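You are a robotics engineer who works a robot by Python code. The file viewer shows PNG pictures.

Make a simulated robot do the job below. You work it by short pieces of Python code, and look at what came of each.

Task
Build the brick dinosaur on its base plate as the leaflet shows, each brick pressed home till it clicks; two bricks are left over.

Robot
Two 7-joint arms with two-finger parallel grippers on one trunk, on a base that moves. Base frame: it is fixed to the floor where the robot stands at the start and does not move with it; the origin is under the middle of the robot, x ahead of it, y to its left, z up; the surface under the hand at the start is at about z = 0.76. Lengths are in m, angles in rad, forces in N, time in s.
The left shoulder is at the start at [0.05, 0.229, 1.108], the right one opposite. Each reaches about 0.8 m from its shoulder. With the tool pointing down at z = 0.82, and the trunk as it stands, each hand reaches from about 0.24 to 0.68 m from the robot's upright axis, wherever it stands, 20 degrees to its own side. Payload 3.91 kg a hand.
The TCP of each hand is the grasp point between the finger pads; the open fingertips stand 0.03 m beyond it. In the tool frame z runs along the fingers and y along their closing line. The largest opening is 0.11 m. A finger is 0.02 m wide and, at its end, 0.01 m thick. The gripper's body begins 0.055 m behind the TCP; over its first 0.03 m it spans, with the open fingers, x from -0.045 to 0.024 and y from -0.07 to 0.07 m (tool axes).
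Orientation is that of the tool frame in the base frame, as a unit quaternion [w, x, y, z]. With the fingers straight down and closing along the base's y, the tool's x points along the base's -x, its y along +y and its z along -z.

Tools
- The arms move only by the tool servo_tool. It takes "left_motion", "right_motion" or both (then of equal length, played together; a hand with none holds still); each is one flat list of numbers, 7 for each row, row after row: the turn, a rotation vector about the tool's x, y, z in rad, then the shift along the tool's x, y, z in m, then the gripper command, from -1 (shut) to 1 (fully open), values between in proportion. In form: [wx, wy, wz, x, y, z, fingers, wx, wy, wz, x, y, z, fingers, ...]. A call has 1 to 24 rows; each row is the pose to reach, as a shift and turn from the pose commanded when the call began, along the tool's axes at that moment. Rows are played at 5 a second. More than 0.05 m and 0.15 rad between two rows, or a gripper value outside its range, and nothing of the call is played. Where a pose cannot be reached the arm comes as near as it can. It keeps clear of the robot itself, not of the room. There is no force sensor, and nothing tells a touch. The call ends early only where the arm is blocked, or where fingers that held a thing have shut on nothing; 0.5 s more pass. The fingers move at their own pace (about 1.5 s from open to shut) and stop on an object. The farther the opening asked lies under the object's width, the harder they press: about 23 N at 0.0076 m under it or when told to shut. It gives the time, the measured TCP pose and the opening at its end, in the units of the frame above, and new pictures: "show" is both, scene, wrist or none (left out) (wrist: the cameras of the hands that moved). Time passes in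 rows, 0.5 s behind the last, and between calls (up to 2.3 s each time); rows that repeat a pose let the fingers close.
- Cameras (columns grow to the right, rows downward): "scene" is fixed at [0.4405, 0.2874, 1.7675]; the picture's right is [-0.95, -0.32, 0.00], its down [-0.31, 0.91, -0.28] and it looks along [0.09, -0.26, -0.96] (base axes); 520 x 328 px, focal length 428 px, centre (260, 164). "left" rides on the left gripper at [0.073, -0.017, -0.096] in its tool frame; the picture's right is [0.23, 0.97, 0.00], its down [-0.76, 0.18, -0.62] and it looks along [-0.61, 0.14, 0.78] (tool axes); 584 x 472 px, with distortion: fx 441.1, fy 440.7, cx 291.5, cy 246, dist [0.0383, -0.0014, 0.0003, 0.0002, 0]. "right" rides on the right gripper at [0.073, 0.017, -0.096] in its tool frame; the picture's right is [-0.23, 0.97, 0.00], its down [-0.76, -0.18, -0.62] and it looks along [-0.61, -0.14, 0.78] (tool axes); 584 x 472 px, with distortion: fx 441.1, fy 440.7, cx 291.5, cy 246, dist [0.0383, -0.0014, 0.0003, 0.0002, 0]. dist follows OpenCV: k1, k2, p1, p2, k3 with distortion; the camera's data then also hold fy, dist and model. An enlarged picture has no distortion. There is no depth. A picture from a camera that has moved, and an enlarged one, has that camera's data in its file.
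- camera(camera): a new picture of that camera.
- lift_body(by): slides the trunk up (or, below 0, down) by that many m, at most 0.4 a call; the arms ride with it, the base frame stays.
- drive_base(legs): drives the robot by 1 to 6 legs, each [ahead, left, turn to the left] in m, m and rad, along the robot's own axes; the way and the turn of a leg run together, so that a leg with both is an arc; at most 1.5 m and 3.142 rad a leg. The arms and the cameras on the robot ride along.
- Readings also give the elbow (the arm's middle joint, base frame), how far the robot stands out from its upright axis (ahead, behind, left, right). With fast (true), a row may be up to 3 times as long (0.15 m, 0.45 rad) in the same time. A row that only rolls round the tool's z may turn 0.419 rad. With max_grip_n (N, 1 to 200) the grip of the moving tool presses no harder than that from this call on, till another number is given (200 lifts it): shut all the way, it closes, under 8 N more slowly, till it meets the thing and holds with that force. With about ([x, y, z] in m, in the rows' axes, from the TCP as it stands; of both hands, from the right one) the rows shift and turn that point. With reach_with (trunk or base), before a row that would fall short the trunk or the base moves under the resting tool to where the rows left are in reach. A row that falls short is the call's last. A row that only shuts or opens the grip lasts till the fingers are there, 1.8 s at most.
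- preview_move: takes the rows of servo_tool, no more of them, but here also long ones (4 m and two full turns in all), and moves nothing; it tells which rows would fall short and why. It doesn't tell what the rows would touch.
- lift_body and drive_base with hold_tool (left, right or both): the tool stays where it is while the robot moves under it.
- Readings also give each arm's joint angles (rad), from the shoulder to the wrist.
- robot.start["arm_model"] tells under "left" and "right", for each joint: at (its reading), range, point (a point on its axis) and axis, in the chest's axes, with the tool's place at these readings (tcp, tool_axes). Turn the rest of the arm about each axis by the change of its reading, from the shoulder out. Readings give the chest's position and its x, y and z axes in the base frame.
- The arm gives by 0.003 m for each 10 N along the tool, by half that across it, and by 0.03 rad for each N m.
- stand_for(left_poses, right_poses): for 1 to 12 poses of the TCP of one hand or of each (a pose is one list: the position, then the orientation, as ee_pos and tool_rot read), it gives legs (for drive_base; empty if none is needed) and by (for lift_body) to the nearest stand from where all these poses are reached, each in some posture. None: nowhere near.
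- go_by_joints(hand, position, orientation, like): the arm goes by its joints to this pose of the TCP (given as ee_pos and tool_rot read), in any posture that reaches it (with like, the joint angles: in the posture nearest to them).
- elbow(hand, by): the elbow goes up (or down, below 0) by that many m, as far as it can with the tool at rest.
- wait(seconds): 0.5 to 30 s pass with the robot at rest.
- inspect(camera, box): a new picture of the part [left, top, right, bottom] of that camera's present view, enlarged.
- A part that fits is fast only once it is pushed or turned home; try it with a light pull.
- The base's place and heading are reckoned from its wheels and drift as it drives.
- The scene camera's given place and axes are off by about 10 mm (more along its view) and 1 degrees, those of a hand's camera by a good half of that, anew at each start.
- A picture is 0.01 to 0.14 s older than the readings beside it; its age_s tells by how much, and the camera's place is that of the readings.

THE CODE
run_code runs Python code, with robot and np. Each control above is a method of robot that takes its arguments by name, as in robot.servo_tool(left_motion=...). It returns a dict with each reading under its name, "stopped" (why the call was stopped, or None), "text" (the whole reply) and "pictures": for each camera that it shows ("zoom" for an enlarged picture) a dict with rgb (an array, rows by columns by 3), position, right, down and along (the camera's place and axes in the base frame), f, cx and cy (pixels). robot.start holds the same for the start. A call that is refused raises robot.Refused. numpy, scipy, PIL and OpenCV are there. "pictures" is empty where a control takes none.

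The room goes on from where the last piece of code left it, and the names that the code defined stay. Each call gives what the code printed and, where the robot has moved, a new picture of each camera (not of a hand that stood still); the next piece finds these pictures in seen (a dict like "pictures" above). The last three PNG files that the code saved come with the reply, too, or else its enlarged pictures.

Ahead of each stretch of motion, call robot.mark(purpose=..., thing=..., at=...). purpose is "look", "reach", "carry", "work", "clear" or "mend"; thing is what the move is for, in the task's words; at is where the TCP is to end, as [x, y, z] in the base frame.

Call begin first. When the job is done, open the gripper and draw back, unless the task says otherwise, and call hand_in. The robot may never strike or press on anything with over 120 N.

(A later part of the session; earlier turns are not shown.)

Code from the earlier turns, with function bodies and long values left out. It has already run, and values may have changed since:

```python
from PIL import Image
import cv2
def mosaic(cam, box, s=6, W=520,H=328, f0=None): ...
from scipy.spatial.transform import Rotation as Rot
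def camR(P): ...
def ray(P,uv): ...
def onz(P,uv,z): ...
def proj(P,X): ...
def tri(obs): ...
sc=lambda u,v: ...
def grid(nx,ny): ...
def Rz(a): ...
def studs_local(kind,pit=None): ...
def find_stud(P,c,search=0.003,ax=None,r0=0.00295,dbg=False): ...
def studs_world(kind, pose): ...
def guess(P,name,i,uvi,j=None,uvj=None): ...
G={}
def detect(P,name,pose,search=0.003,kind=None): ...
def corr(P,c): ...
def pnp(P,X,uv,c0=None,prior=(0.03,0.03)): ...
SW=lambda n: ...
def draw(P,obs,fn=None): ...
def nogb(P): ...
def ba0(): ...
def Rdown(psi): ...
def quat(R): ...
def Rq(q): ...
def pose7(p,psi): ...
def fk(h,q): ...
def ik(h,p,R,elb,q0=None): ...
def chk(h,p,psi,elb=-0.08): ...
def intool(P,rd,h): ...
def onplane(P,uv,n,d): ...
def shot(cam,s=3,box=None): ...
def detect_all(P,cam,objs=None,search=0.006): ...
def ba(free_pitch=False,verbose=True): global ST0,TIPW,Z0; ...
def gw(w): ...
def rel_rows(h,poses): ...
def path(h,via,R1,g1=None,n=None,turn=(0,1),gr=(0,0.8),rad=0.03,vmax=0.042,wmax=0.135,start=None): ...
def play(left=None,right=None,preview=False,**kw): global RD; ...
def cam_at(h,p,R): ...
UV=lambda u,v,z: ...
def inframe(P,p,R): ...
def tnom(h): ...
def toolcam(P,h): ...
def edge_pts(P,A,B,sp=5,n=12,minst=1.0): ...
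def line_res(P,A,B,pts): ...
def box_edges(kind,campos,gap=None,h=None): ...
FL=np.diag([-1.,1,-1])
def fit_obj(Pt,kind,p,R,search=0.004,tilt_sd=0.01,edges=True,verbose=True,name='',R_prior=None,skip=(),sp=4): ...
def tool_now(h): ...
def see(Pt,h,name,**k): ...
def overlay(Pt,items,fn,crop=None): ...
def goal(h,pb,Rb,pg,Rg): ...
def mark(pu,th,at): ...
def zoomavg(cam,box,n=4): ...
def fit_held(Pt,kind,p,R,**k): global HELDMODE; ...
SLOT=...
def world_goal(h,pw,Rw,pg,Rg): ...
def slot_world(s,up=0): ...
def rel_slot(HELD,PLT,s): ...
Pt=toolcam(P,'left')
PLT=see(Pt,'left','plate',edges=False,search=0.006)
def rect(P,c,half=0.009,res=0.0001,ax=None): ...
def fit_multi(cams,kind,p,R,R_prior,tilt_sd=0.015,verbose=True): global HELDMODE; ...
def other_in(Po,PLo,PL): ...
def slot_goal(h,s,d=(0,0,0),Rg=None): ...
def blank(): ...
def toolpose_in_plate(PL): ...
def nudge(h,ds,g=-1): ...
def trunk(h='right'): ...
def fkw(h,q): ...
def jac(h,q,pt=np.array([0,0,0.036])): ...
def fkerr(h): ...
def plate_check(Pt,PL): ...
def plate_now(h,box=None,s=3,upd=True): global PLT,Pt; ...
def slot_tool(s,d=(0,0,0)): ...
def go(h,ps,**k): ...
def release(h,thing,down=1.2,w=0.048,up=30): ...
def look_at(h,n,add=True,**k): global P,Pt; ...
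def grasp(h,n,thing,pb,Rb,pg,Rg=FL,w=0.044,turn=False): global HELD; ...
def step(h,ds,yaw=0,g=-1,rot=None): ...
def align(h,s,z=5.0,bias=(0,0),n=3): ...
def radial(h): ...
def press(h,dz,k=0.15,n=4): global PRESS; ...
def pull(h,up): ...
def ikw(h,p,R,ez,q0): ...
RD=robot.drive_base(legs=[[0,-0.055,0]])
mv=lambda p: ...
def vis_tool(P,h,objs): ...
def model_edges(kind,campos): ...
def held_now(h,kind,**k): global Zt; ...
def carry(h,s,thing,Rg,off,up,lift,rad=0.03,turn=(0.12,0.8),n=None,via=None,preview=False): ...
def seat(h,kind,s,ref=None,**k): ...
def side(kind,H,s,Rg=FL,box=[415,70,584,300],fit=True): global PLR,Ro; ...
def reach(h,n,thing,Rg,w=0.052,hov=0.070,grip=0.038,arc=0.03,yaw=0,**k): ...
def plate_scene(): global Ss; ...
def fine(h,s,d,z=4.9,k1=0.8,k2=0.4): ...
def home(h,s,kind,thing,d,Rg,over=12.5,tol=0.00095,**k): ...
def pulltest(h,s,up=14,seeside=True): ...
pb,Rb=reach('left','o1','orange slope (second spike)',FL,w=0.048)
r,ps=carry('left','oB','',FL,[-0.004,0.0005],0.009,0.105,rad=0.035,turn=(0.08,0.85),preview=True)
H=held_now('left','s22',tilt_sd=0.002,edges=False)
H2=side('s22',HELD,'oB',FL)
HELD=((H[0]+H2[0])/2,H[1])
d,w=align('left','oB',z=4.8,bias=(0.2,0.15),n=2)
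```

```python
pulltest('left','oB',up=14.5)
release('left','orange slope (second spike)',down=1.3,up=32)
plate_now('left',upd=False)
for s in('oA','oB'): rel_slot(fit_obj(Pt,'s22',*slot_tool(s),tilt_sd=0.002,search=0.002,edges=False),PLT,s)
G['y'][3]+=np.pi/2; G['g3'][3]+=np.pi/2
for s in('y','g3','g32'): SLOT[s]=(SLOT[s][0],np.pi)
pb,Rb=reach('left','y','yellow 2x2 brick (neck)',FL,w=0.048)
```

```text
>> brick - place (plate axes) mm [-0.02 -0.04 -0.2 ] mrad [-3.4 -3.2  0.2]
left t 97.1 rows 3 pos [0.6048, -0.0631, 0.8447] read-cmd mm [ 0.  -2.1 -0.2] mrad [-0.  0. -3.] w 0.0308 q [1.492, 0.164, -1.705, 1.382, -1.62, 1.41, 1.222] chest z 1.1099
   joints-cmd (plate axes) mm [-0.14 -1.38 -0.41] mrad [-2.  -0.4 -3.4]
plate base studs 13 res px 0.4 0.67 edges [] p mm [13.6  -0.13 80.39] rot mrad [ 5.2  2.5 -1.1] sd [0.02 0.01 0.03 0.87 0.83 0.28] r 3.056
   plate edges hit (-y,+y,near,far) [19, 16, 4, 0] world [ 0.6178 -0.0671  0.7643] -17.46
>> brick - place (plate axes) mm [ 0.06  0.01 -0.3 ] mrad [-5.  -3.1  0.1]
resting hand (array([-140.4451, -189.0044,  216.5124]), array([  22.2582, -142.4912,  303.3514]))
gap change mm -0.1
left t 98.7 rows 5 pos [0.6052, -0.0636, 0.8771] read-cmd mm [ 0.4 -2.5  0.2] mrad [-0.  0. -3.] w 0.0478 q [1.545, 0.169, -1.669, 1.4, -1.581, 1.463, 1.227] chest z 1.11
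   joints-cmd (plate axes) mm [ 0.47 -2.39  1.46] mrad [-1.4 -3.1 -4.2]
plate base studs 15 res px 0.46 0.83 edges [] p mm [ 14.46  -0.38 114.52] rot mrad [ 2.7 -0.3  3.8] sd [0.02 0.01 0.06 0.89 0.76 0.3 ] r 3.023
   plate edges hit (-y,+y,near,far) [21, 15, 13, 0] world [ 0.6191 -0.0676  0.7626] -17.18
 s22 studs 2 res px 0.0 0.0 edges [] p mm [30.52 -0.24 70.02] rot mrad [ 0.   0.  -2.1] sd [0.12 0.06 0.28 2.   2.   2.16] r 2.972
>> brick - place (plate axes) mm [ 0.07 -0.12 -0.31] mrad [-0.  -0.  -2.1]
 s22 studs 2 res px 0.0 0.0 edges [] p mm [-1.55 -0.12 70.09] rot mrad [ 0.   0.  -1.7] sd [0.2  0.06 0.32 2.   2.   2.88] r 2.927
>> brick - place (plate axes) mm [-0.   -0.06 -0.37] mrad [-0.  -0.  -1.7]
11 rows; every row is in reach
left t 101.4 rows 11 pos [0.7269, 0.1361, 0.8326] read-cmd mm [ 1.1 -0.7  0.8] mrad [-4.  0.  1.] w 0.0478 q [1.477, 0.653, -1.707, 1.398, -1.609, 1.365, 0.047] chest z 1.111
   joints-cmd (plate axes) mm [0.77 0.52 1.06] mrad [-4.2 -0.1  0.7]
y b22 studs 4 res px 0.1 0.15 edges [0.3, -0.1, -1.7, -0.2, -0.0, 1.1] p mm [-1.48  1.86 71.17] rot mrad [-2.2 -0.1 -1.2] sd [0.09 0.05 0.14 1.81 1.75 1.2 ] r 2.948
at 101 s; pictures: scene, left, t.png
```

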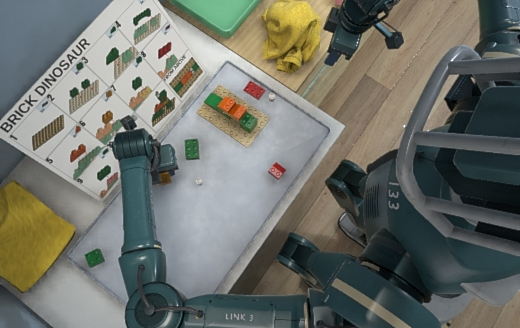

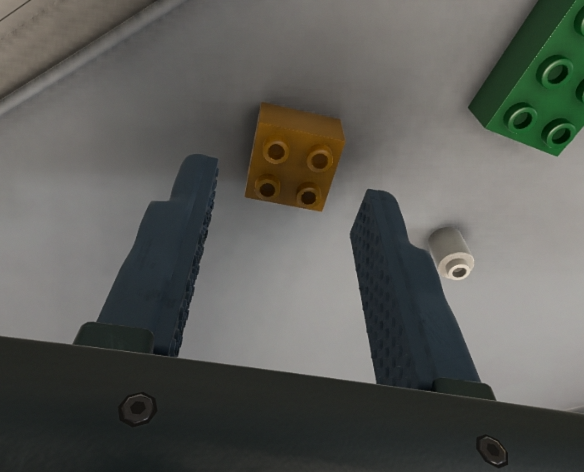

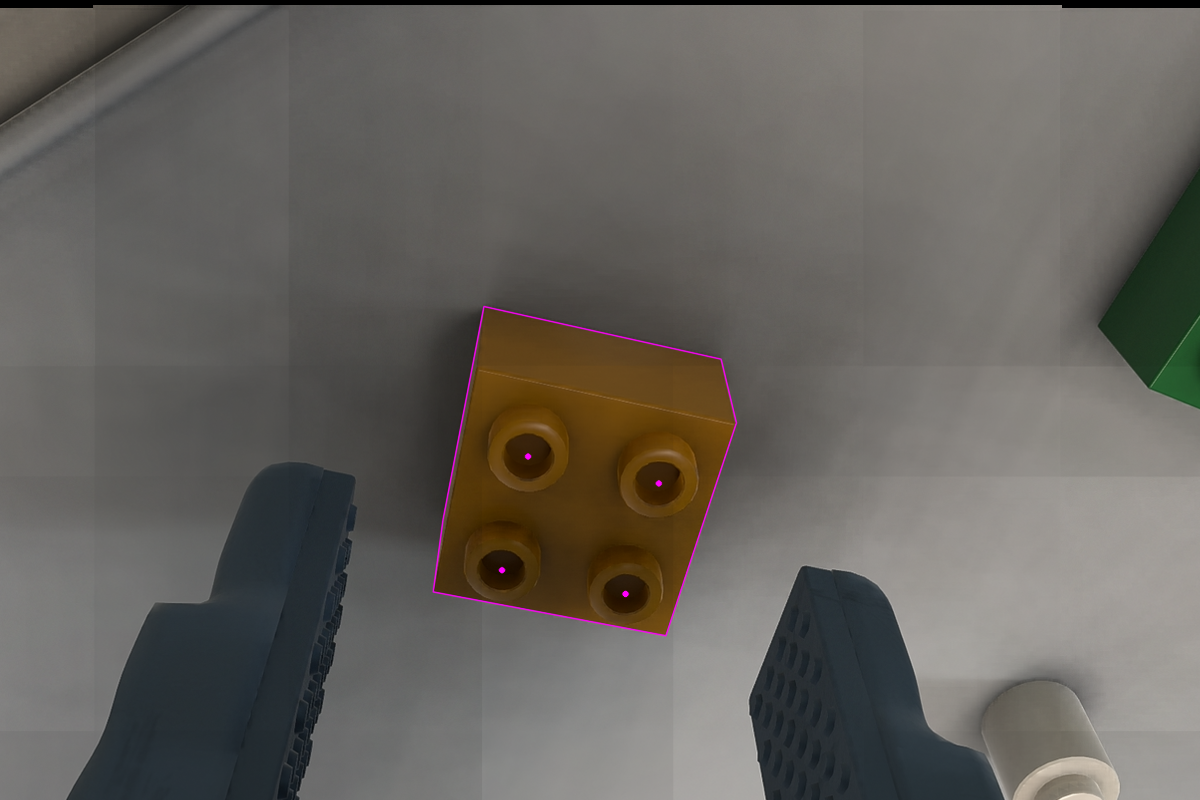

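```python
grasp('left','y','yellow 2x2 brick (neck)',pb,Rb,[0,0,0.0365],FL,w=0.043)
assert 0.029<RD['left_width']<0.033
plate_scene()
carry('left','y','yellow 2x2 brick (neck)',FL,[-0.0048,0.0005],0.009,0.105,rad=0.035,turn=(0.08,0.85))
plate_now('left',upd=False); H=held_now('left','b22',tilt_sd=0.002,edges=False); rel_slot(HELD,PLT,'y'); rel_slot(H,PLT,'y'); H2=side('b22',HELD,'y',FL)
```

```text
left t 103.0 rows 5 pos [0.7243, 0.1346, 0.7981] read-cmd mm [ 0.9 -2.5  1. ] mrad [-4.  0.  1.] w 0.0313 q [1.417, 0.635, -1.723, 1.37, -1.644, 1.306, 0.049] chest z 1.1111
   joints-cmd (plate axes) mm [ 0.78 -0.63  1.66] mrad [-3.4 -0.1  2.5]
held b22 studs 3 res px 0.45 0.95 edges [1.4, -0.9, 0.3, 1.2] p mm [-0.47  0.18 35.95] rot mrad [-1.  -2.8 -7.2] sd [0.12 0.05 0.14 1.81 1.63 1.38] r 3.034
plate by scene 36 [ 0.62   -0.0674] -17.17 was [ 0.619  -0.0673] -17.4
left t 106.3 rows 15 pos [0.5717, -0.0528, 0.8523] read-cmd mm [ 1.3 -1.6  0.7] mrad [ 0.  0. -6.] w 0.0308 q [1.522, 0.201, -1.716, 1.543, -1.616, 1.414, 1.344] chest z 1.1081
   joints-cmd (plate axes) mm [ 1.14 -1.31  1.17] mrad [-0.5 -1.2 -5.6]
plate base studs 12 res px 0.5 0.98 edges [] p mm [49.71  0.3  90.73] rot mrad [-0.7 -1.1 -0.3] sd [0.03 0.01 0.08 1.19 1.26 0.39] r 3.034
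   plate edges hit (-y,+y,near,far) [12, 7, 10, 0] world [ 0.619  -0.068   0.7616] -17.19
held b22 studs 3 res px 0.3 0.36 edges [] p mm [-0.74  0.17 36.44] rot mrad [-1.7 -2.2  5. ] sd [0.13 0.05 0.15 1.82 1.78 1.54] r 2.926
>> brick - place (plate axes) mm [-2.11  0.36 10.04] mrad [  1.7   4.  -12.5]
>> brick - place (plate axes) mm [-2.38  0.37  9.55] mrad [ 3.5  6.1 -7.6]
resting hand (array([-141.691 , -187.9017,  218.0692]), array([  24.1273, -138.7382,  299.2531]))
  stud res mm [0.14 0.04 0.1 ] edge [-0.06, -0.07, -0.29, 0.0]
  stud res mm [0.12 0.11] edge [0.1, 0.15]
multi p mm [-0.59 -0.07 36.22] rot [-8.2 -3.9 -3.7]
>> brick - place (plate axes) mm [-2.23  0.6   9.77] mrad [ 8.9  5.1 -9. ]
at 106 s; pictures: scene, left, t2.png, t.png
```

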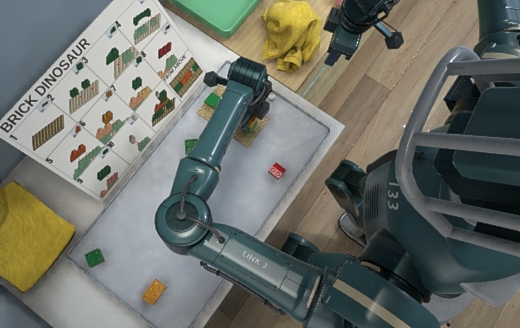

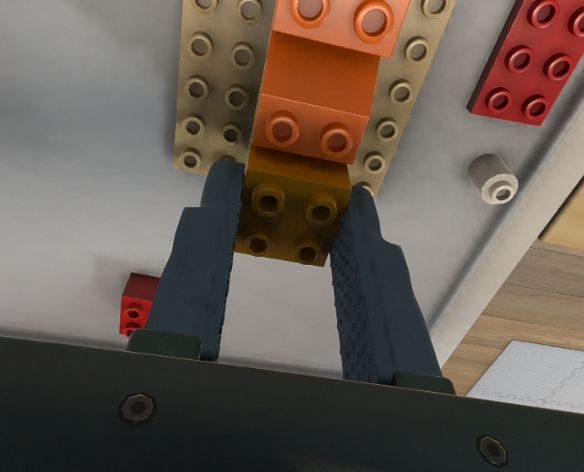

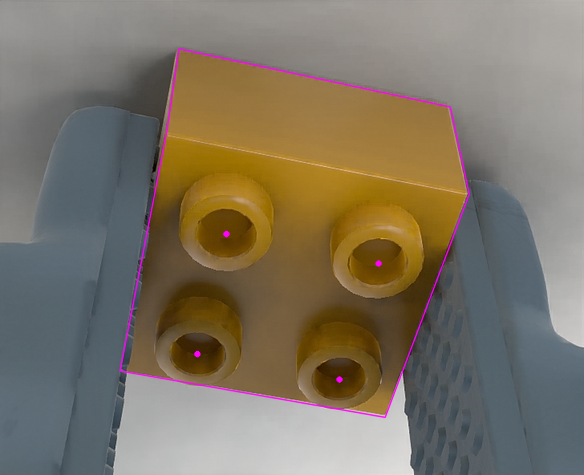

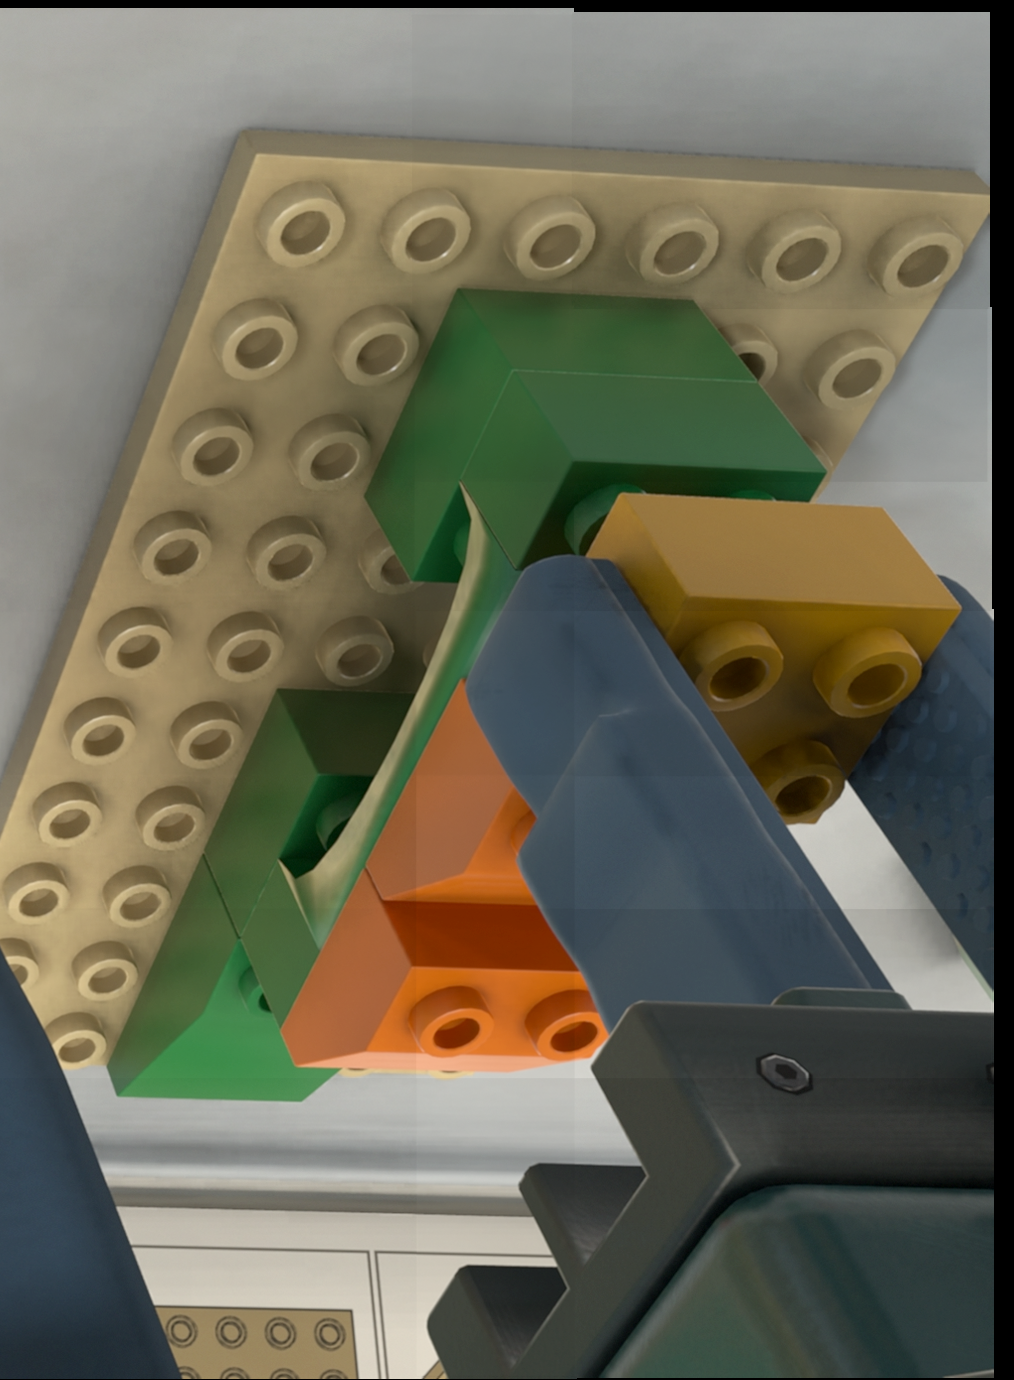

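```python
_sl=studs_local; ASM=[]
def studs_local(kind,pit=None):
    S=_sl(kind,pit)
    if kind=='base' and len(ASM): S=np.vstack([S[(np.abs(S[:,1])>0.016)|(S[:,0]<-0.07)]]+ASM)
    return S
def placed(s,kind): ASM.append(_sl(kind)@Rz(SLOT[s][1]).T+np.array(SLOT[s][0]))
placed('gs','s32');placed('oA','s22');placed('oB','s22')
PLT=see(Pt,'left','plate',edges=False,search=0.003)
HELD=(np.array([-0.6,0.05,36.25])*1e-3,FL@Rot.from_rotvec([-.002,-.003,-.003]).as_matrix())
d,w=align('left','y',z=5.2,bias=(0.2,0.1),n=2)
home('left','y','b22','yellow 2x2 brick (neck)',d,FL,edges=False)
```

```text
plate base studs 15 res px 0.62 1.08 edges [] p mm [49.66  0.32 90.9 ] rot mrad [ 0.2  1.2 -0.8] sd [0.02 0.01 0.04 0.23 0.26 0.2 ] r 3.032
>> brick - place (plate axes) mm [-2.32  0.53  9.8 ] mrad [ 1.8  1.8 -7.9]
left t 107.0 rows 2 pos [0.5723, -0.0532, 0.848] read-cmd mm [-0.4 -0.9  1. ] mrad [-2. -2.  3.] w 0.0308 q [1.511, 0.197, -1.723, 1.532, -1.625, 1.407, 1.353] chest z 1.1081
   joints-cmd (plate axes) mm [-0.25 -0.71 -0.82] mrad [ 2.2 -0.5  0.6]
plate base studs 17 res px 0.61 1.01 edges [] p mm [48.05  0.73 85.44] rot mrad [-1.7 -0.9  1.5] sd [0.01 0.01 0.03 0.19 0.19 0.18] r 3.037
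   plate edges hit (-y,+y,near,far) [12, 7, 8, 0] world [ 0.6183 -0.0678  0.7627] -17.08
>> brick - place (plate axes) mm [-0.73  0.23  4.33] mrad [2.  1.6 6.3]
left t 108.2 rows 5 pos [0.5727, -0.0543, 0.8423] read-cmd mm [ 1.1 -3.2 12.2] mrad [-7. -5.  1.] w 0.0308 q [1.501, 0.197, -1.726, 1.529, -1.639, 1.396, 1.351] chest z 1.1083
   joints-cmd (plate axes) mm [ 2.36 -1.94 11.29] mrad [-2.  -6.4 -1. ]
plate base studs 18 res px 0.61 1.11 edges [] p mm [47.14  0.28 81.27] rot mrad [-1.4  0.2  0.2] sd [0.01 0.01 0.03 0.19 0.18 0.16] r 3.036
   plate edges hit (-y,+y,near,far) [13, 7, 4, 0] world [ 0.6182 -0.0687  0.7614] -17.12
>> brick - place (plate axes) mm [-0.06  0.03 -0.12] mrad [-1.6 -4.1  4.6]
held b22 studs 4 res px 0.38 0.46 edges [] p mm [-0.71  0.18 36.46] rot mrad [-0.3 -1.   0.3] sd [0.1  0.03 0.12 0.95 0.95 1.16] r 2.93
>> brick - place (plate axes) mm [-0.17 -0.1  -0.33] mrad [-1.3 -3.   4.9]
resting hand (array([-142.3561, -187.7279,  218.7142]), array([  23.3392, -139.8282,  299.3796]))
  stud res mm [0.08 0.04 0.04 0.03] edge [0.22, 0.01, 0.13, -0.26]
  stud res mm [0.08 0.03 0.04] edge [-0.02]
multi p mm [-0.51  0.06 36.22] rot [-5.2 -2.7 -2.3]
>> brick - place (plate axes) mm [ 0.03  0.02 -0.1 ] mrad [ 1.6 -4.4  5.3]
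at 108 s; pictures: scene, left, t.png
```

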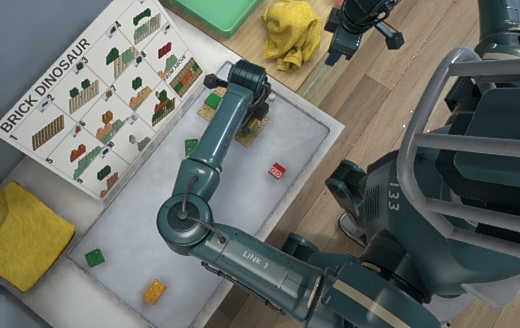

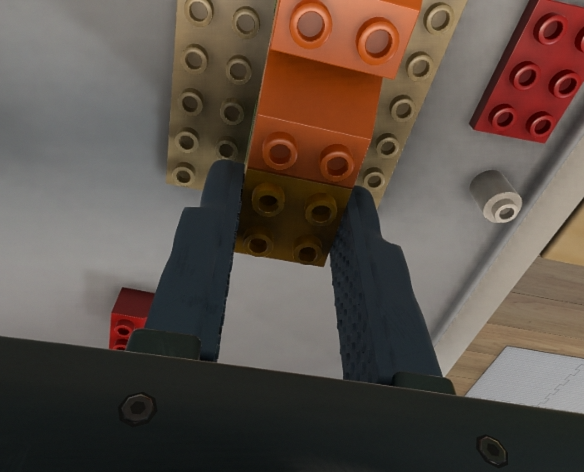

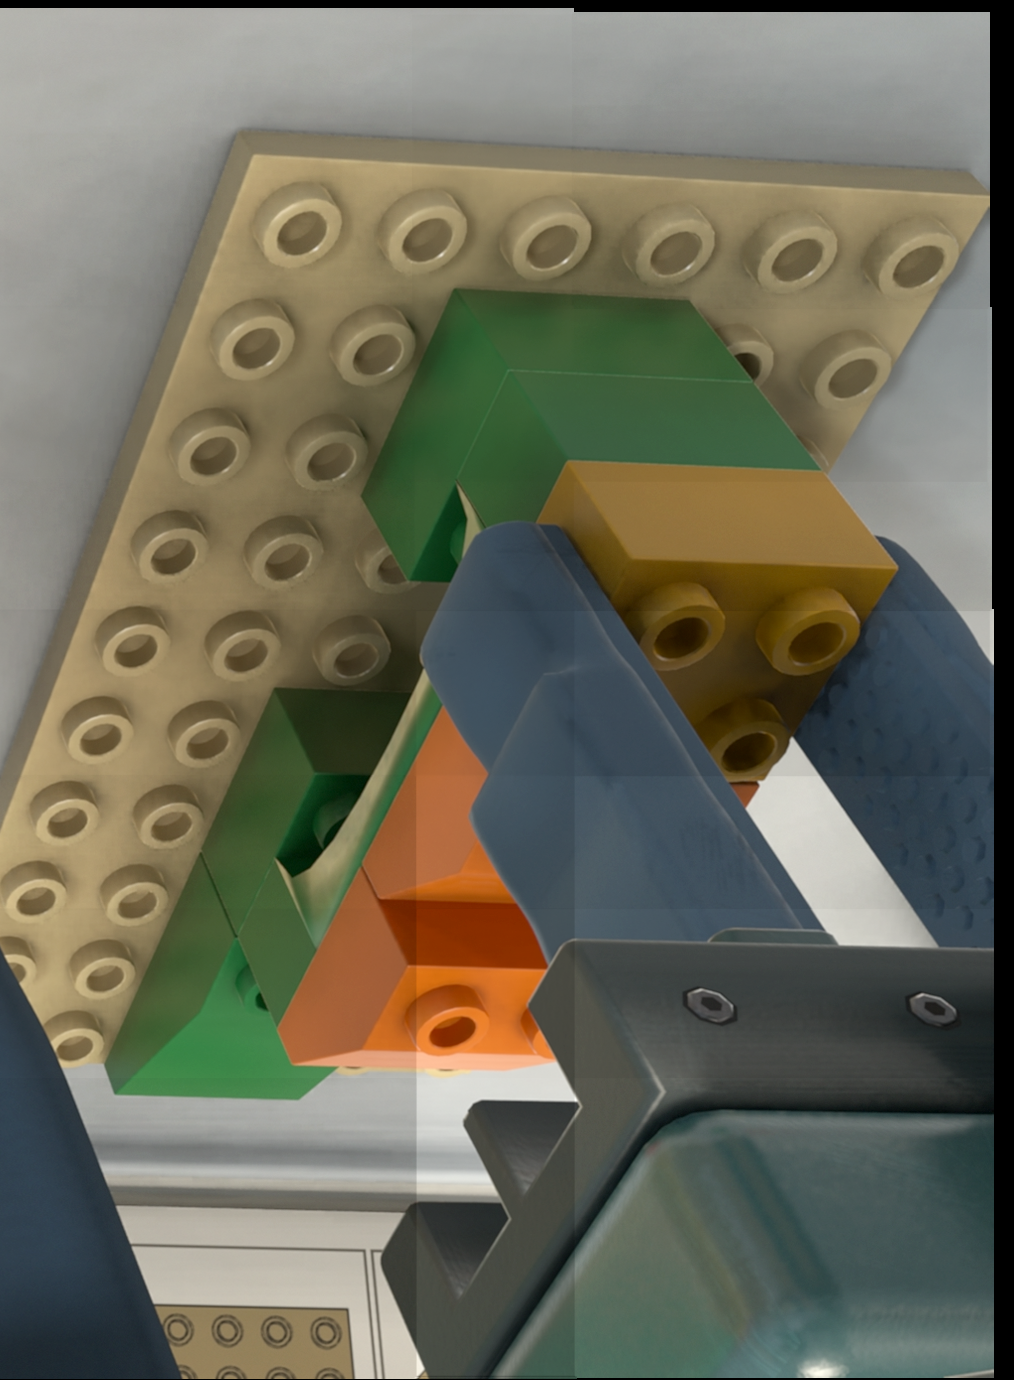

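```python
pulltest('left','y',up=14.3)
release('left','yellow 2x2 brick (neck)',down=1.2,up=32)
plate_now('left',upd=False); rel_slot(fit_obj(Pt,'b22',*slot_tool('y'),tilt_sd=0.002,search=0.002,edges=False),PLT,'y')
pb,Rb=reach('left','g3','green 2x2 brick (neck)',FL,w=0.044)
print(RD['stands out'])
```

```text
>> brick - place (plate axes) mm [-0.06  0.03 -0.12] mrad [-1.6 -4.1  4.6]
left t 109.2 rows 3 pos [0.5729, -0.0535, 0.8449] read-cmd mm [ 0.1 -1.1  0.5] mrad [-2.  2.  1.] w 0.0308 q [1.506, 0.195, -1.723, 1.527, -1.627, 1.405, 1.351] chest z 1.1078
   joints-cmd (plate axes) mm [-0.09 -1.23 -0.59] mrad [1.  1.3 1.2]
plate base studs 17 res px 0.5 1.36 edges [] p mm [47.08  0.33 81.29] rot mrad [0.7 9.4 0.6] sd [0.01 0.01 0.03 0.19 0.19 0.17] r 3.04
   plate edges hit (-y,+y,near,far) [13, 7, 5, 0] world [ 0.6177 -0.0675  0.7635] -17.09
>> brick - place (plate axes) mm [-0.02  0.07 -0.13] mrad [-1.  -4.7  4.1]
resting hand (array([-142.5288, -187.2208,  217.0408]), array([  19.9121, -145.8768,  297.8012]))
gap change mm -0.0
left t 111.2 rows 5 pos [0.5721, -0.0537, 0.8784] read-cmd mm [-0.9 -1.1  2. ] mrad [-2.  2.  3.] w 0.048 q [1.559, 0.202, -1.682, 1.546, -1.58, 1.457, 1.354] chest z 1.108
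   joints-cmd (plate axes) mm [ 0.08 -1.9   1.51] mrad [ 0.1 -0.3  0.5]
plate base studs 16 res px 0.55 1.08 edges [] p mm [ 47.72   0.52 115.44] rot mrad [-1.9  1.2  3.2] sd [0.02 0.01 0.05 0.25 0.26 0.2 ] r 3.023
   plate edges hit (-y,+y,near,far) [12, 7, 14, 0] world [ 0.6174 -0.068   0.7629] -16.94
 b22 studs 4 res px 0.09 0.1 edges [] p mm [-0.36  0.2  70.81] rot mrad [-0.6 -0.6  4. ] sd [0.12 0.05 0.17 1.8  1.79 1.23] r 2.93
>> brick - place (plate axes) mm [-0.07  0.02 -0.15] mrad [0.6 0.6 4. ]
17 rows; every row is in reach
left t 115.1 rows 17 pos [0.8051, 0.3593, 0.832] read-cmd mm [ 0.8 -2.   0.2] mrad [-6.  0.  4.] w 0.0449 q [1.47, 0.93, -1.705, 1.047, -1.51, 1.353, -0.367] chest z 1.1083
   joints-cmd (plate axes) mm [ 1.26 -0.44  0.31] mrad [-5.1 -1.   2.4]
g3 b22 studs 4 res px 0.27 0.29 edges [0.3, -0.2, -1.6, -0.6, -0.5, 1.5] p mm [-2.39  1.53 69.4 ] rot mrad [-0.8  1.8  0.9] sd [0.11 0.05 0.15 1.85 1.94 1.24] r 2.955
[0.641, 0.295, 0.527, 0.548]
at 115 s; pictures: scene, left, t.png
```

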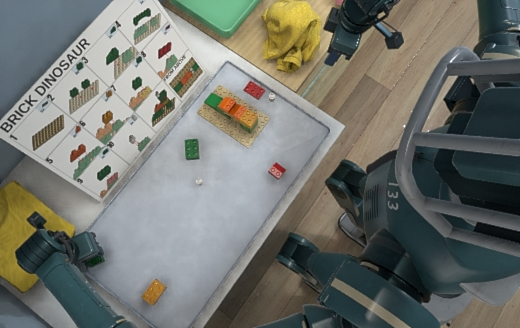

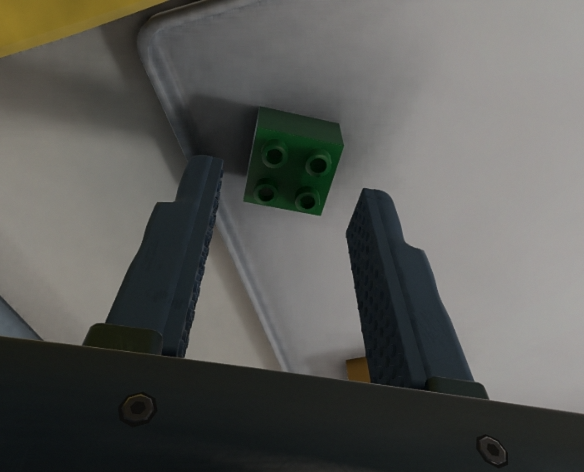

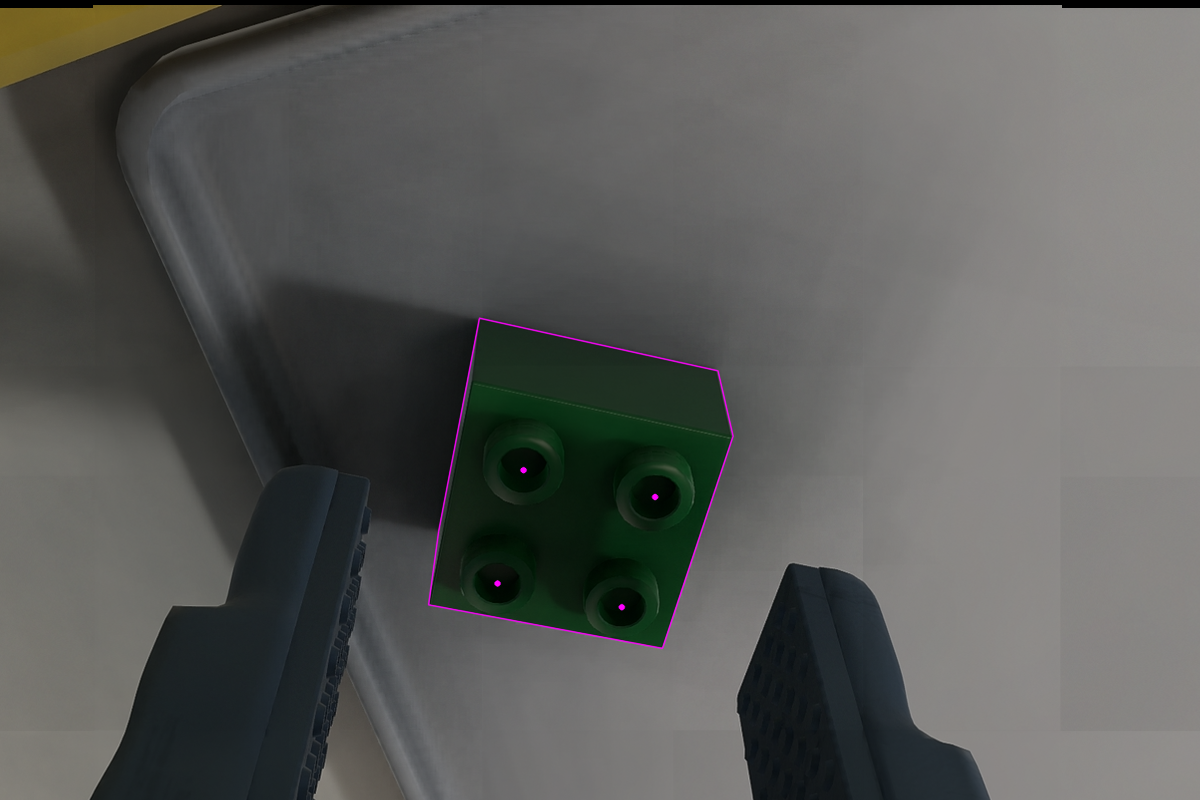

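```python
def footprint(Pt,pb,Rb,w,zs,fn,Rg=FL,dx=0,dy=0,crop=[300,0,1500,800]):
    im=np.clip((Pt['rgb']/255)**0.7*300,0,255).astype(np.uint8); Qb=inframe(Pt,pb,Rb@Rg.T@FL)
    for z,col in zip(zs,[(255,0,0),(0,0,255)]):
        for s in(-1,1):
            C=np.array([[dx+x,dy+s*y,z] for x,y in[(-.01,w/2),(.01,w/2),(.01,w/2+.01),(-.01,w/2+.01)]])
            cv2.polylines(im,[proj(Qb,C).astype(np.int32)],True,col,1,cv2.LINE_AA)
    Image.fromarray(im[crop[1]:crop[3],crop[0]:crop[2]]).save(fn)
footprint(Pt,pb,Rb,0.042,[0,0.006],'t.png')
```

```text
at 115 s; pictures: t.png
```

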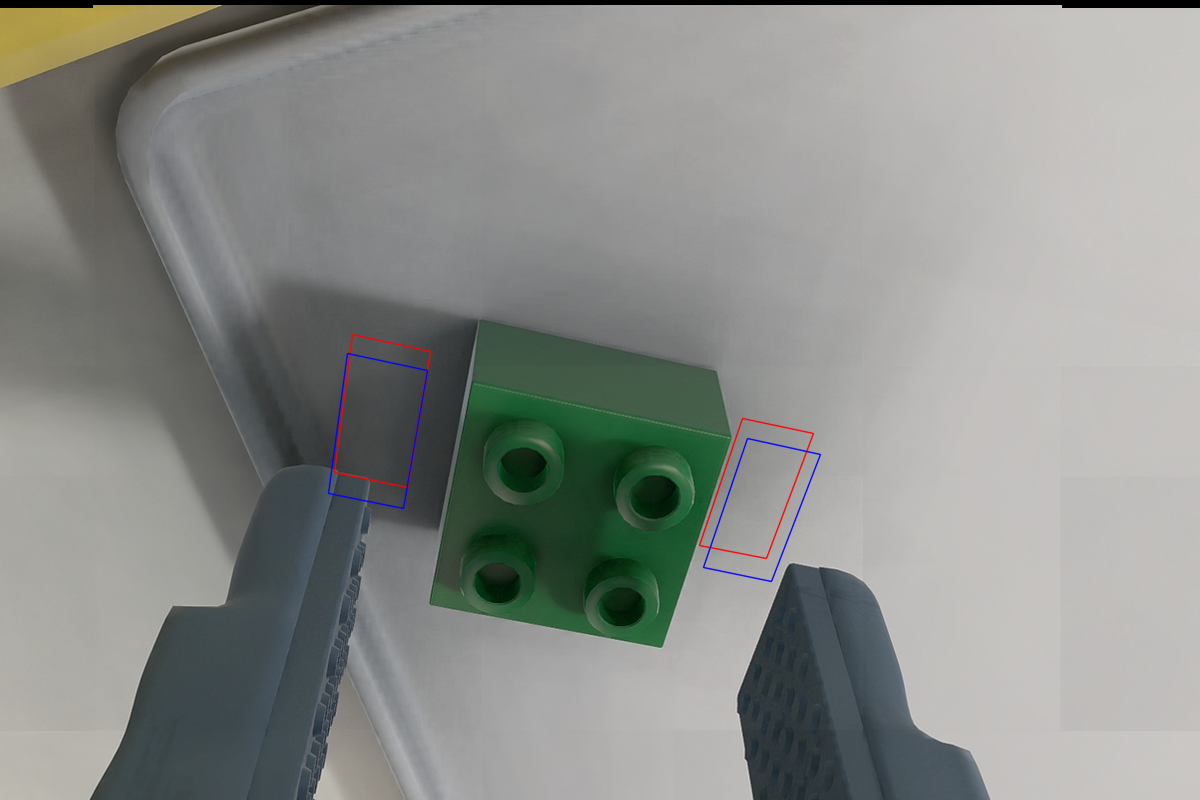

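```python
grasp('left','g3','green 2x2 brick (neck)',pb+[0.0005,0,0],Rb,[0,0,0.039],FL,w=0.041)
assert 0.029<RD['left_width']<0.033
plate_scene()
carry('left','g3','green 2x2 brick (neck)',FL,[-0.0021,0],0.0056,0.115,rad=0.035,turn=(0.08,0.85))
plate_now('left',upd=False); H=held_now('left','b22',tilt_sd=0.002); rel_slot(HELD,PLT,'g3'); rel_slot(H,PLT,'g3'); H2=side('b22',HELD,'g3',FL)
```

```text
left t 117.1 rows 5 pos [0.8043, 0.36, 0.8] read-cmd mm [ 2.5 -1.5 -1.4] mrad [-6.  0.  4.] w 0.0307 q [1.408, 0.911, -1.709, 1.016, -1.51, 1.292, -0.379] chest z 1.1083
   joints-cmd (plate axes) mm [ 1.44  0.   -0.78] mrad [-4.4  0.9  1.5]
held b22 studs 2 res px 0.13 0.18 edges [1.9, -0.2, -0.5, 1.2] p mm [-1.62  0.07 38.67] rot mrad [-1.2 -1.4 -0.1] sd [0.15 0.06 0.2  1.9  1.63 1.9 ] r 2.94
plate by scene 37 [ 0.6194 -0.0675] -17.01 was [ 0.6192 -0.0676] -17.13
left t 121.8 rows 22 pos [0.5718, -0.056, 0.8707] read-cmd mm [-1.4 -2.9  0.6] mrad [-2.  0. -2.] w 0.0307 q [1.567, 0.197, -1.714, 1.539, -1.569, 1.426, 1.346] chest z 1.108
   joints-cmd (plate axes) mm [ 0.26 -1.73  0.89] mrad [-1.1  0.8  0.6]
plate base studs 17 res px 0.39 1.04 edges [] p mm [ 46.78  -1.1  109.03] rot mrad [ 0.8  0.4 -1.1] sd [0.02 0.01 0.04 0.24 0.26 0.19] r 3.025
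   plate edges hit (-y,+y,near,far) [12, 7, 24, 0] world [ 0.6168 -0.069   0.7617] -17.07
held b22 studs 4 res px 0.27 0.5 edges [2.2, -0.1, 0.7, 1.2] p mm [-1.82  0.13 38.97] rot mrad [-2.2 -1.8 -2.1] sd [0.1  0.04 0.12 1.65 1.48 1.22] r 2.939
>> brick - place (plate axes) mm [-0.45 -0.91  6.33] mrad [-1.5  0.7 -1.2]
>> brick - place (plate axes) mm [-0.65 -0.98  6.03] mrad [ 0.7  2.5 -3.4]
resting hand (array([-141.6333, -187.1418,  218.4154]), array([  23.1218, -138.2823,  296.3687]))
  stud res mm [0.19 0.1  0.02 0.09] edge [0.15, 0.01, 0.03, 0.07]
  stud res mm [0.11 0.  ] edge [-0.21, 0.16]
multi p mm [-1.68  0.02 38.84] rot [-5.8 -2.5  4.4]
>> brick - place (plate axes) mm [-0.52 -0.86  6.16] mrad [3.  1.8 3.3]
at 122 s; pictures: scene, left, t2.png, t.png
```

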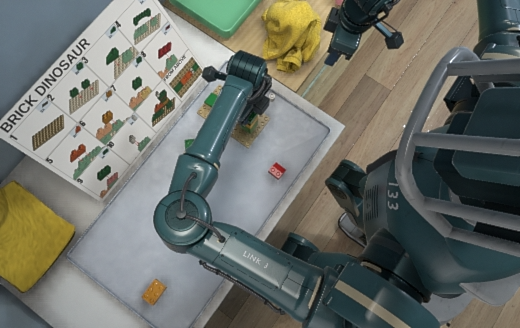

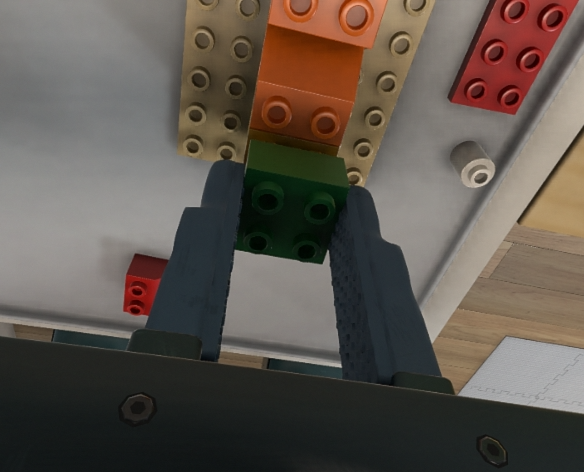

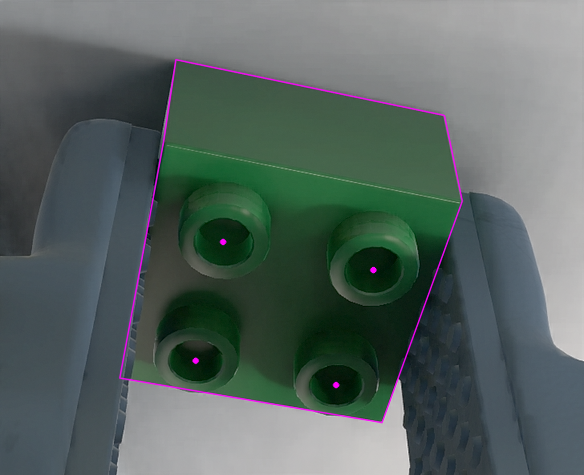

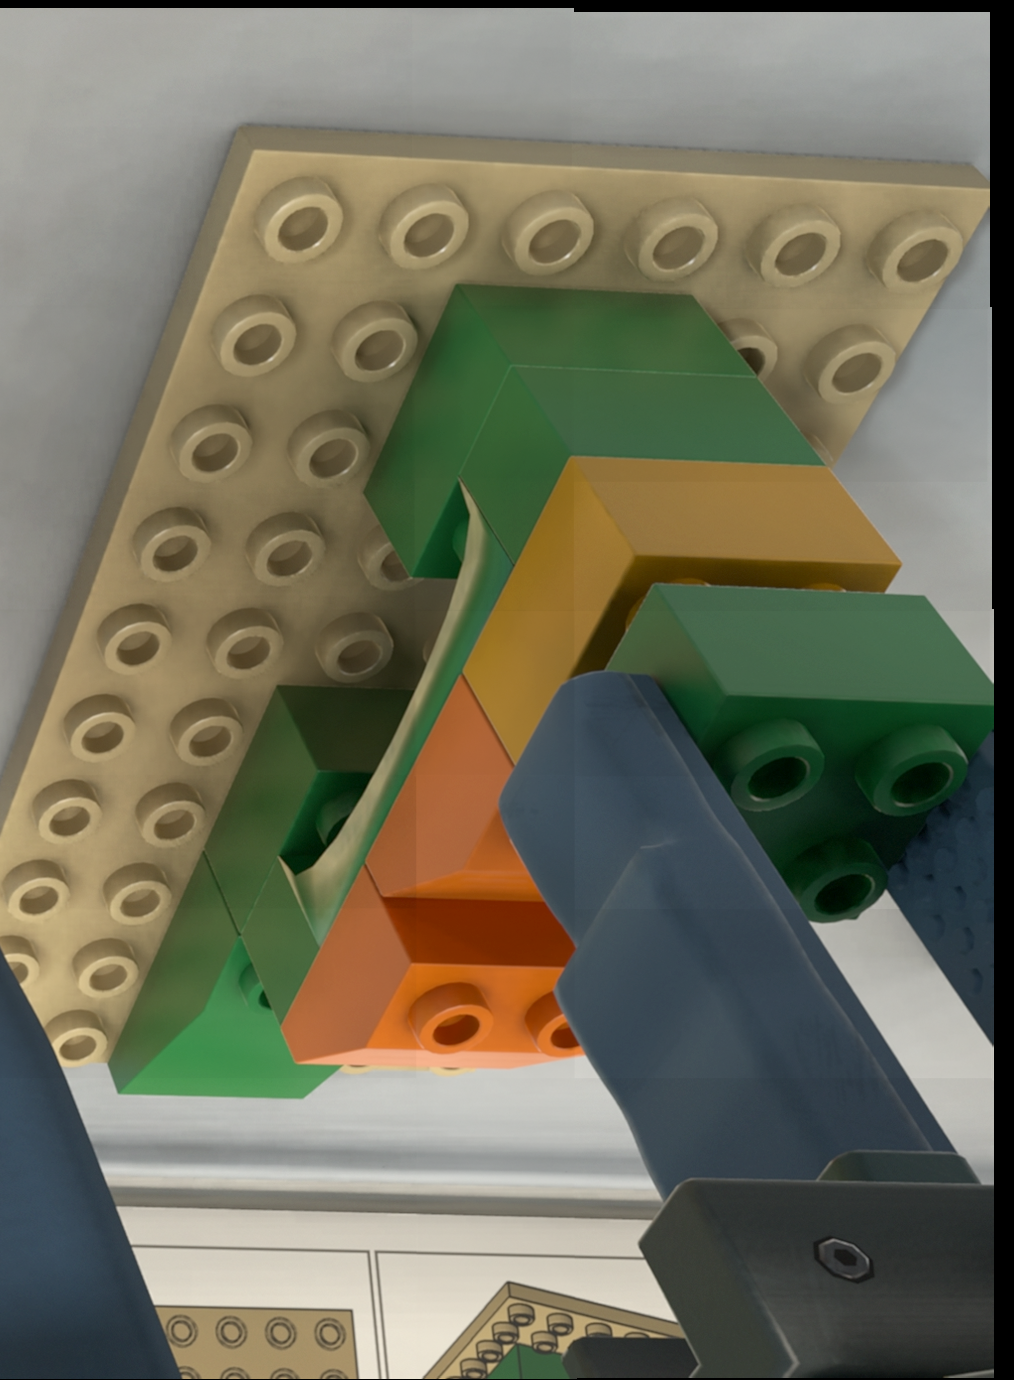

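```python
HELD=(H2[0],H[1]); d,w=rel_slot(HELD,PLT,'g3')
go('left',step('left',[(0.9,.7,-.6),(0.8,.45,-1.2)])); plate_now('left',upd=False); d,w=rel_slot(HELD,PLT,'g3')
home('left','g3','b22','green 2x2 brick (neck)',d,FL)
```

```text
>> brick - place (plate axes) mm [-0.52 -0.86  6.16] mrad [ 0.7  2.5 -3.4]
left t 122.3 rows 2 pos [0.5746, -0.0558, 0.8696] read-cmd mm [ 0.5 -2.9  0.7] mrad [-2.  2. -2.] w 0.0307 q [1.566, 0.199, -1.714, 1.536, -1.571, 1.424, 1.339] chest z 1.108
   joints-cmd (plate axes) mm [ 1.1  -1.37  1.7 ] mrad [-2.4 -1.  -1.7]
plate base studs 17 res px 0.52 1.04 edges [] p mm [ 45.48  -0.21 108.04] rot mrad [ 0.7  1.7 -1. ] sd [0.02 0.01 0.04 0.21 0.22 0.18] r 3.047
   plate edges hit (-y,+y,near,far) [12, 7, 4, 0] world [ 0.6179 -0.0692  0.7615] -17.07
>> brick - place (plate axes) mm [0.84 0.03 5.2 ] mrad [ 0.5  3.2 -3.4]
left t 123.5 rows 5 pos [0.5744, -0.0544, 0.8674] read-cmd mm [ 1.4 -2.8 16.2] mrad [-9. -9.  2.] w 0.0309 q [1.559, 0.201, -1.719, 1.543, -1.588, 1.414, 1.347] chest z 1.107
   joints-cmd (plate axes) mm [ 2.53 -2.15 14.05] mrad [ -3.4 -10.7  -1.2]
plate base studs 18 res px 0.63 1.14 edges [] p mm [ 44.36   0.1  106.29] rot mrad [0.4 1.1 0.7] sd [0.01 0.01 0.04 0.21 0.23 0.18] r 3.048
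   plate edges hit (-y,+y,near,far) [13, 8, 3, 0] world [ 0.6177 -0.0684  0.7616] -16.97
>> brick - place (plate axes) mm [1.14 0.49 2.88] mrad [-3.4 -9.  -1.2]
held b22 studs 4 res px 0.97 1.32 edges [0.0, 1.5, -2.2, 2.6] p mm [-1.31  0.08 37.59] rot mrad [-0.2 -1.9  1. ] sd [0.1  0.03 0.13 0.96 0.96 1.33] r 2.956
>> brick - place (plate axes) mm [1.49 0.44 4.13] mrad [-3.1 -7.1 -0.2]
resting hand (array([-142.8586, -186.6677,  218.698 ]), array([  22.6035, -140.2593,  296.6012]))
  stud res mm [0.08 0.01 0.02 0.03] edge [-0.01, -0.01, 0.04, 0.1]
  stud res mm [0.04 0.01] edge [-0.06, 0.13]
multi p mm [-1.87  0.03 37.87] rot [ -7.9 -21.6  -1.1]
>> brick - place (plate axes) mm [0.93 0.48 3.85] mrad [ 1.1  9.4 -0.1]
at 124 s; pictures: scene, left, t.png
```

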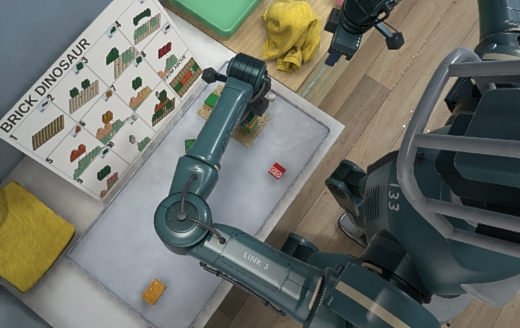

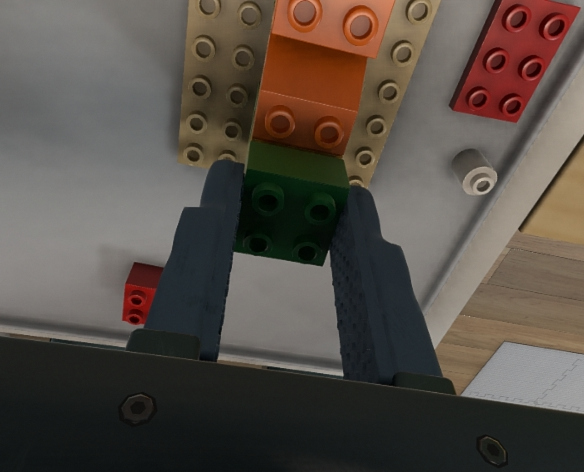

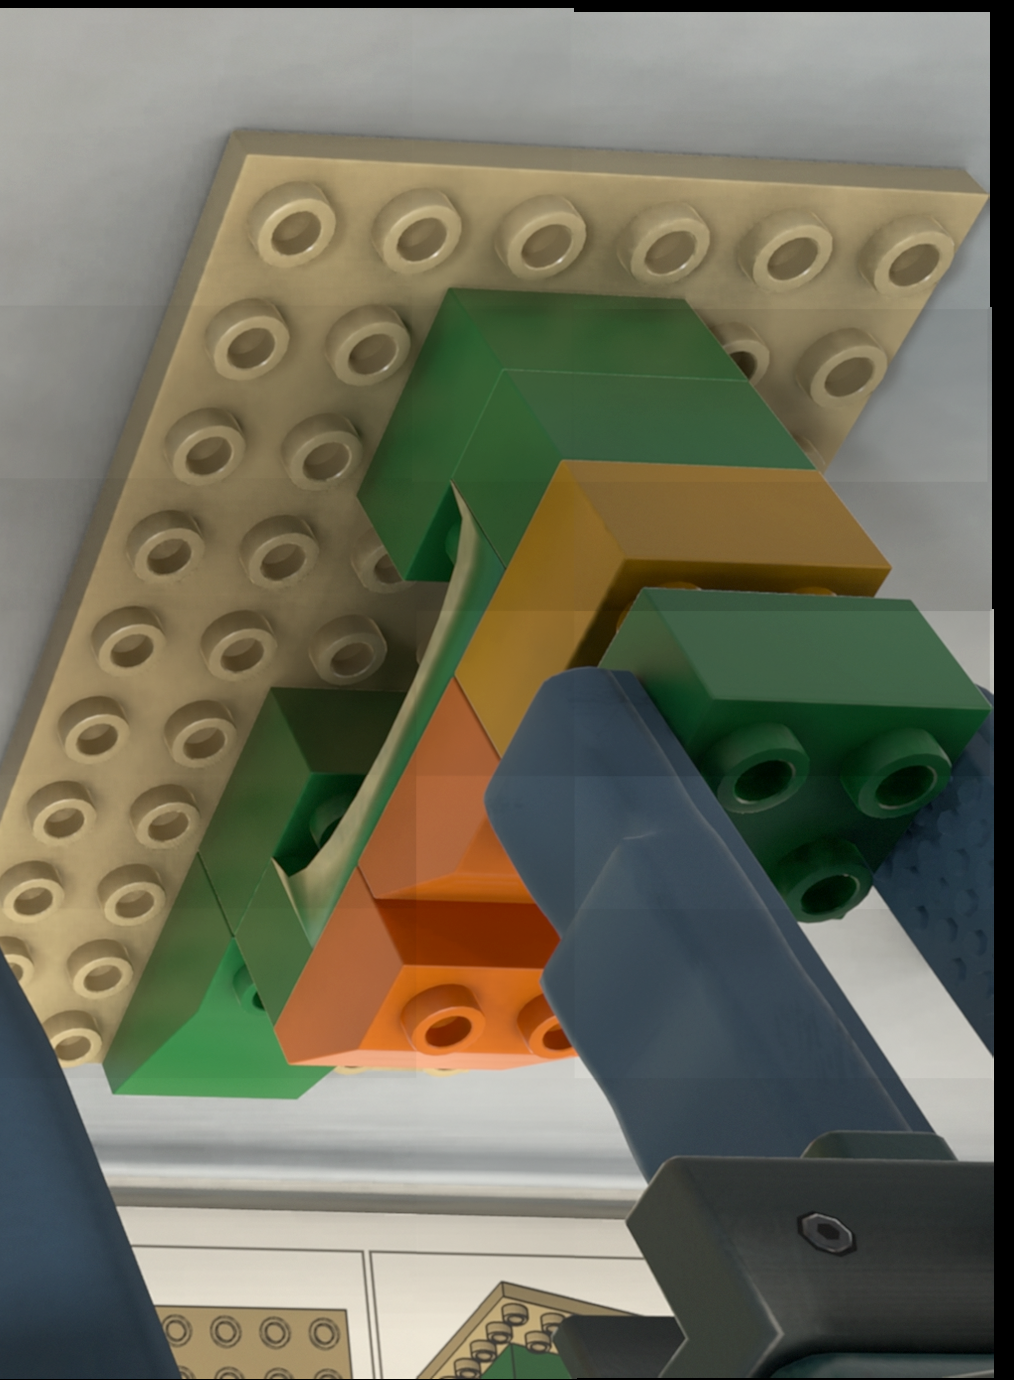

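```python
HELD=(np.array([-1.87,0.05,37.87])*1e-3,FL@Rot.from_rotvec([-.004,-.0216,-.001]).as_matrix())
t=np.array([-PRESS[0],-PRESS[1],16.8])
ps=step('left',[t*0.45,t*0.85])+step('left',[t+[-.9,-.3,0.2],t+[-.85,-.25,-.3]],rot=[0,-12,0])
mark('mend','green 2x2 brick (neck)',ps[-1][0]); go('left',ps); plate_now('left',upd=False); d,w=rel_slot(HELD,PLT,'g3'); blank()
```

```text
left t 124.7 rows 4 pos [0.5731, -0.0533, 0.8679] read-cmd mm [ 0.1 -0.4  0.2] mrad [ 3. -3. -0.] w 0.0304 q [1.566, 0.201, -1.719, 1.553, -1.587, 1.422, 1.36] chest z 1.107
   joints-cmd (plate axes) mm [ 0.09 -0.43  0.29] mrad [ 3.4 -1.4  2.2]
plate base studs 15 res px 0.5 1.27 edges [] p mm [ 45.75   0.07 106.46] rot mrad [ 2.   0.2 -5.9] sd [0.02 0.01 0.04 0.24 0.28 0.19] r 3.044
   plate edges hit (-y,+y,near,far) [13, 7, 4, 0] world [ 0.6183 -0.0668  0.7621] -17.34
>> brick - place (plate axes) mm [-0.56 -0.39  3.93] mrad [6.  7.9 4.7]
at 125 s; pictures: scene, t.png
```

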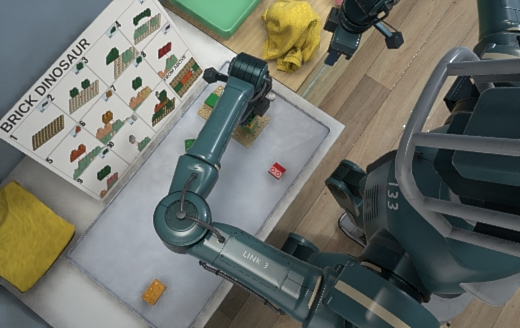

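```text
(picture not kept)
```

```python
home('left','g3','b22','green 2x2 brick (neck)',d,HELD[1],over=12.5)
```

```text
left t 125.9 rows 5 pos [0.5721, -0.0538, 0.8634] read-cmd mm [ 0.3 -2.1 12.1] mrad [-3. -6. -0.] w 0.0304 q [1.553, 0.201, -1.724, 1.55, -1.6, 1.41, 1.358] chest z 1.108
   joints-cmd (plate axes) mm [ 1.96 -1.46 11.05] mrad [-0.5 -3.   0.9]
plate base studs 16 res px 0.45 0.99 edges [] p mm [ 45.07   0.21 101.76] rot mrad [ 1.  -0.6 -6.6] sd [0.01 0.01 0.04 0.21 0.22 0.18] r 3.058
   plate edges hit (-y,+y,near,far) [13, 8, 7, 0] world [ 0.6169 -0.0679  0.7625] -17.38
>> brick - place (plate axes) mm [-0.07  0.   -0.96] mrad [1.7 3.9 5.3]
held b22 studs 4 res px 0.24 0.36 edges [0.5, -0.3, 0.0, 0.9] p mm [-1.9   0.11 37.13] rot mrad [-0.7 -0.5 -1. ] sd [0.07 0.03 0.1  0.94 0.88 1.07] r 2.932
>> brick - place (plate axes) mm [-0.11 -0.06 -0.22] mrad [2.5 4.4 4.3]
resting hand (array([-140.6662, -187.8819,  219.0318]), array([  22.9307, -139.7493,  302.4262]))
  stud res mm [0.02 0.05 0.04 0.06] edge [0.01, -0.03, -0.01, 0.08]
  stud res mm [0.1  0.07 0.04] edge [-0.2, -0.03]
multi p mm [-1.85  0.04 37.06] rot [-4.4 -1.3 -0.3]
>> brick - place (plate axes) mm [-0.06  0.01 -0.15] mrad [6.1 5.2 5.1]
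at 126 s; pictures: scene, left, t.png
```

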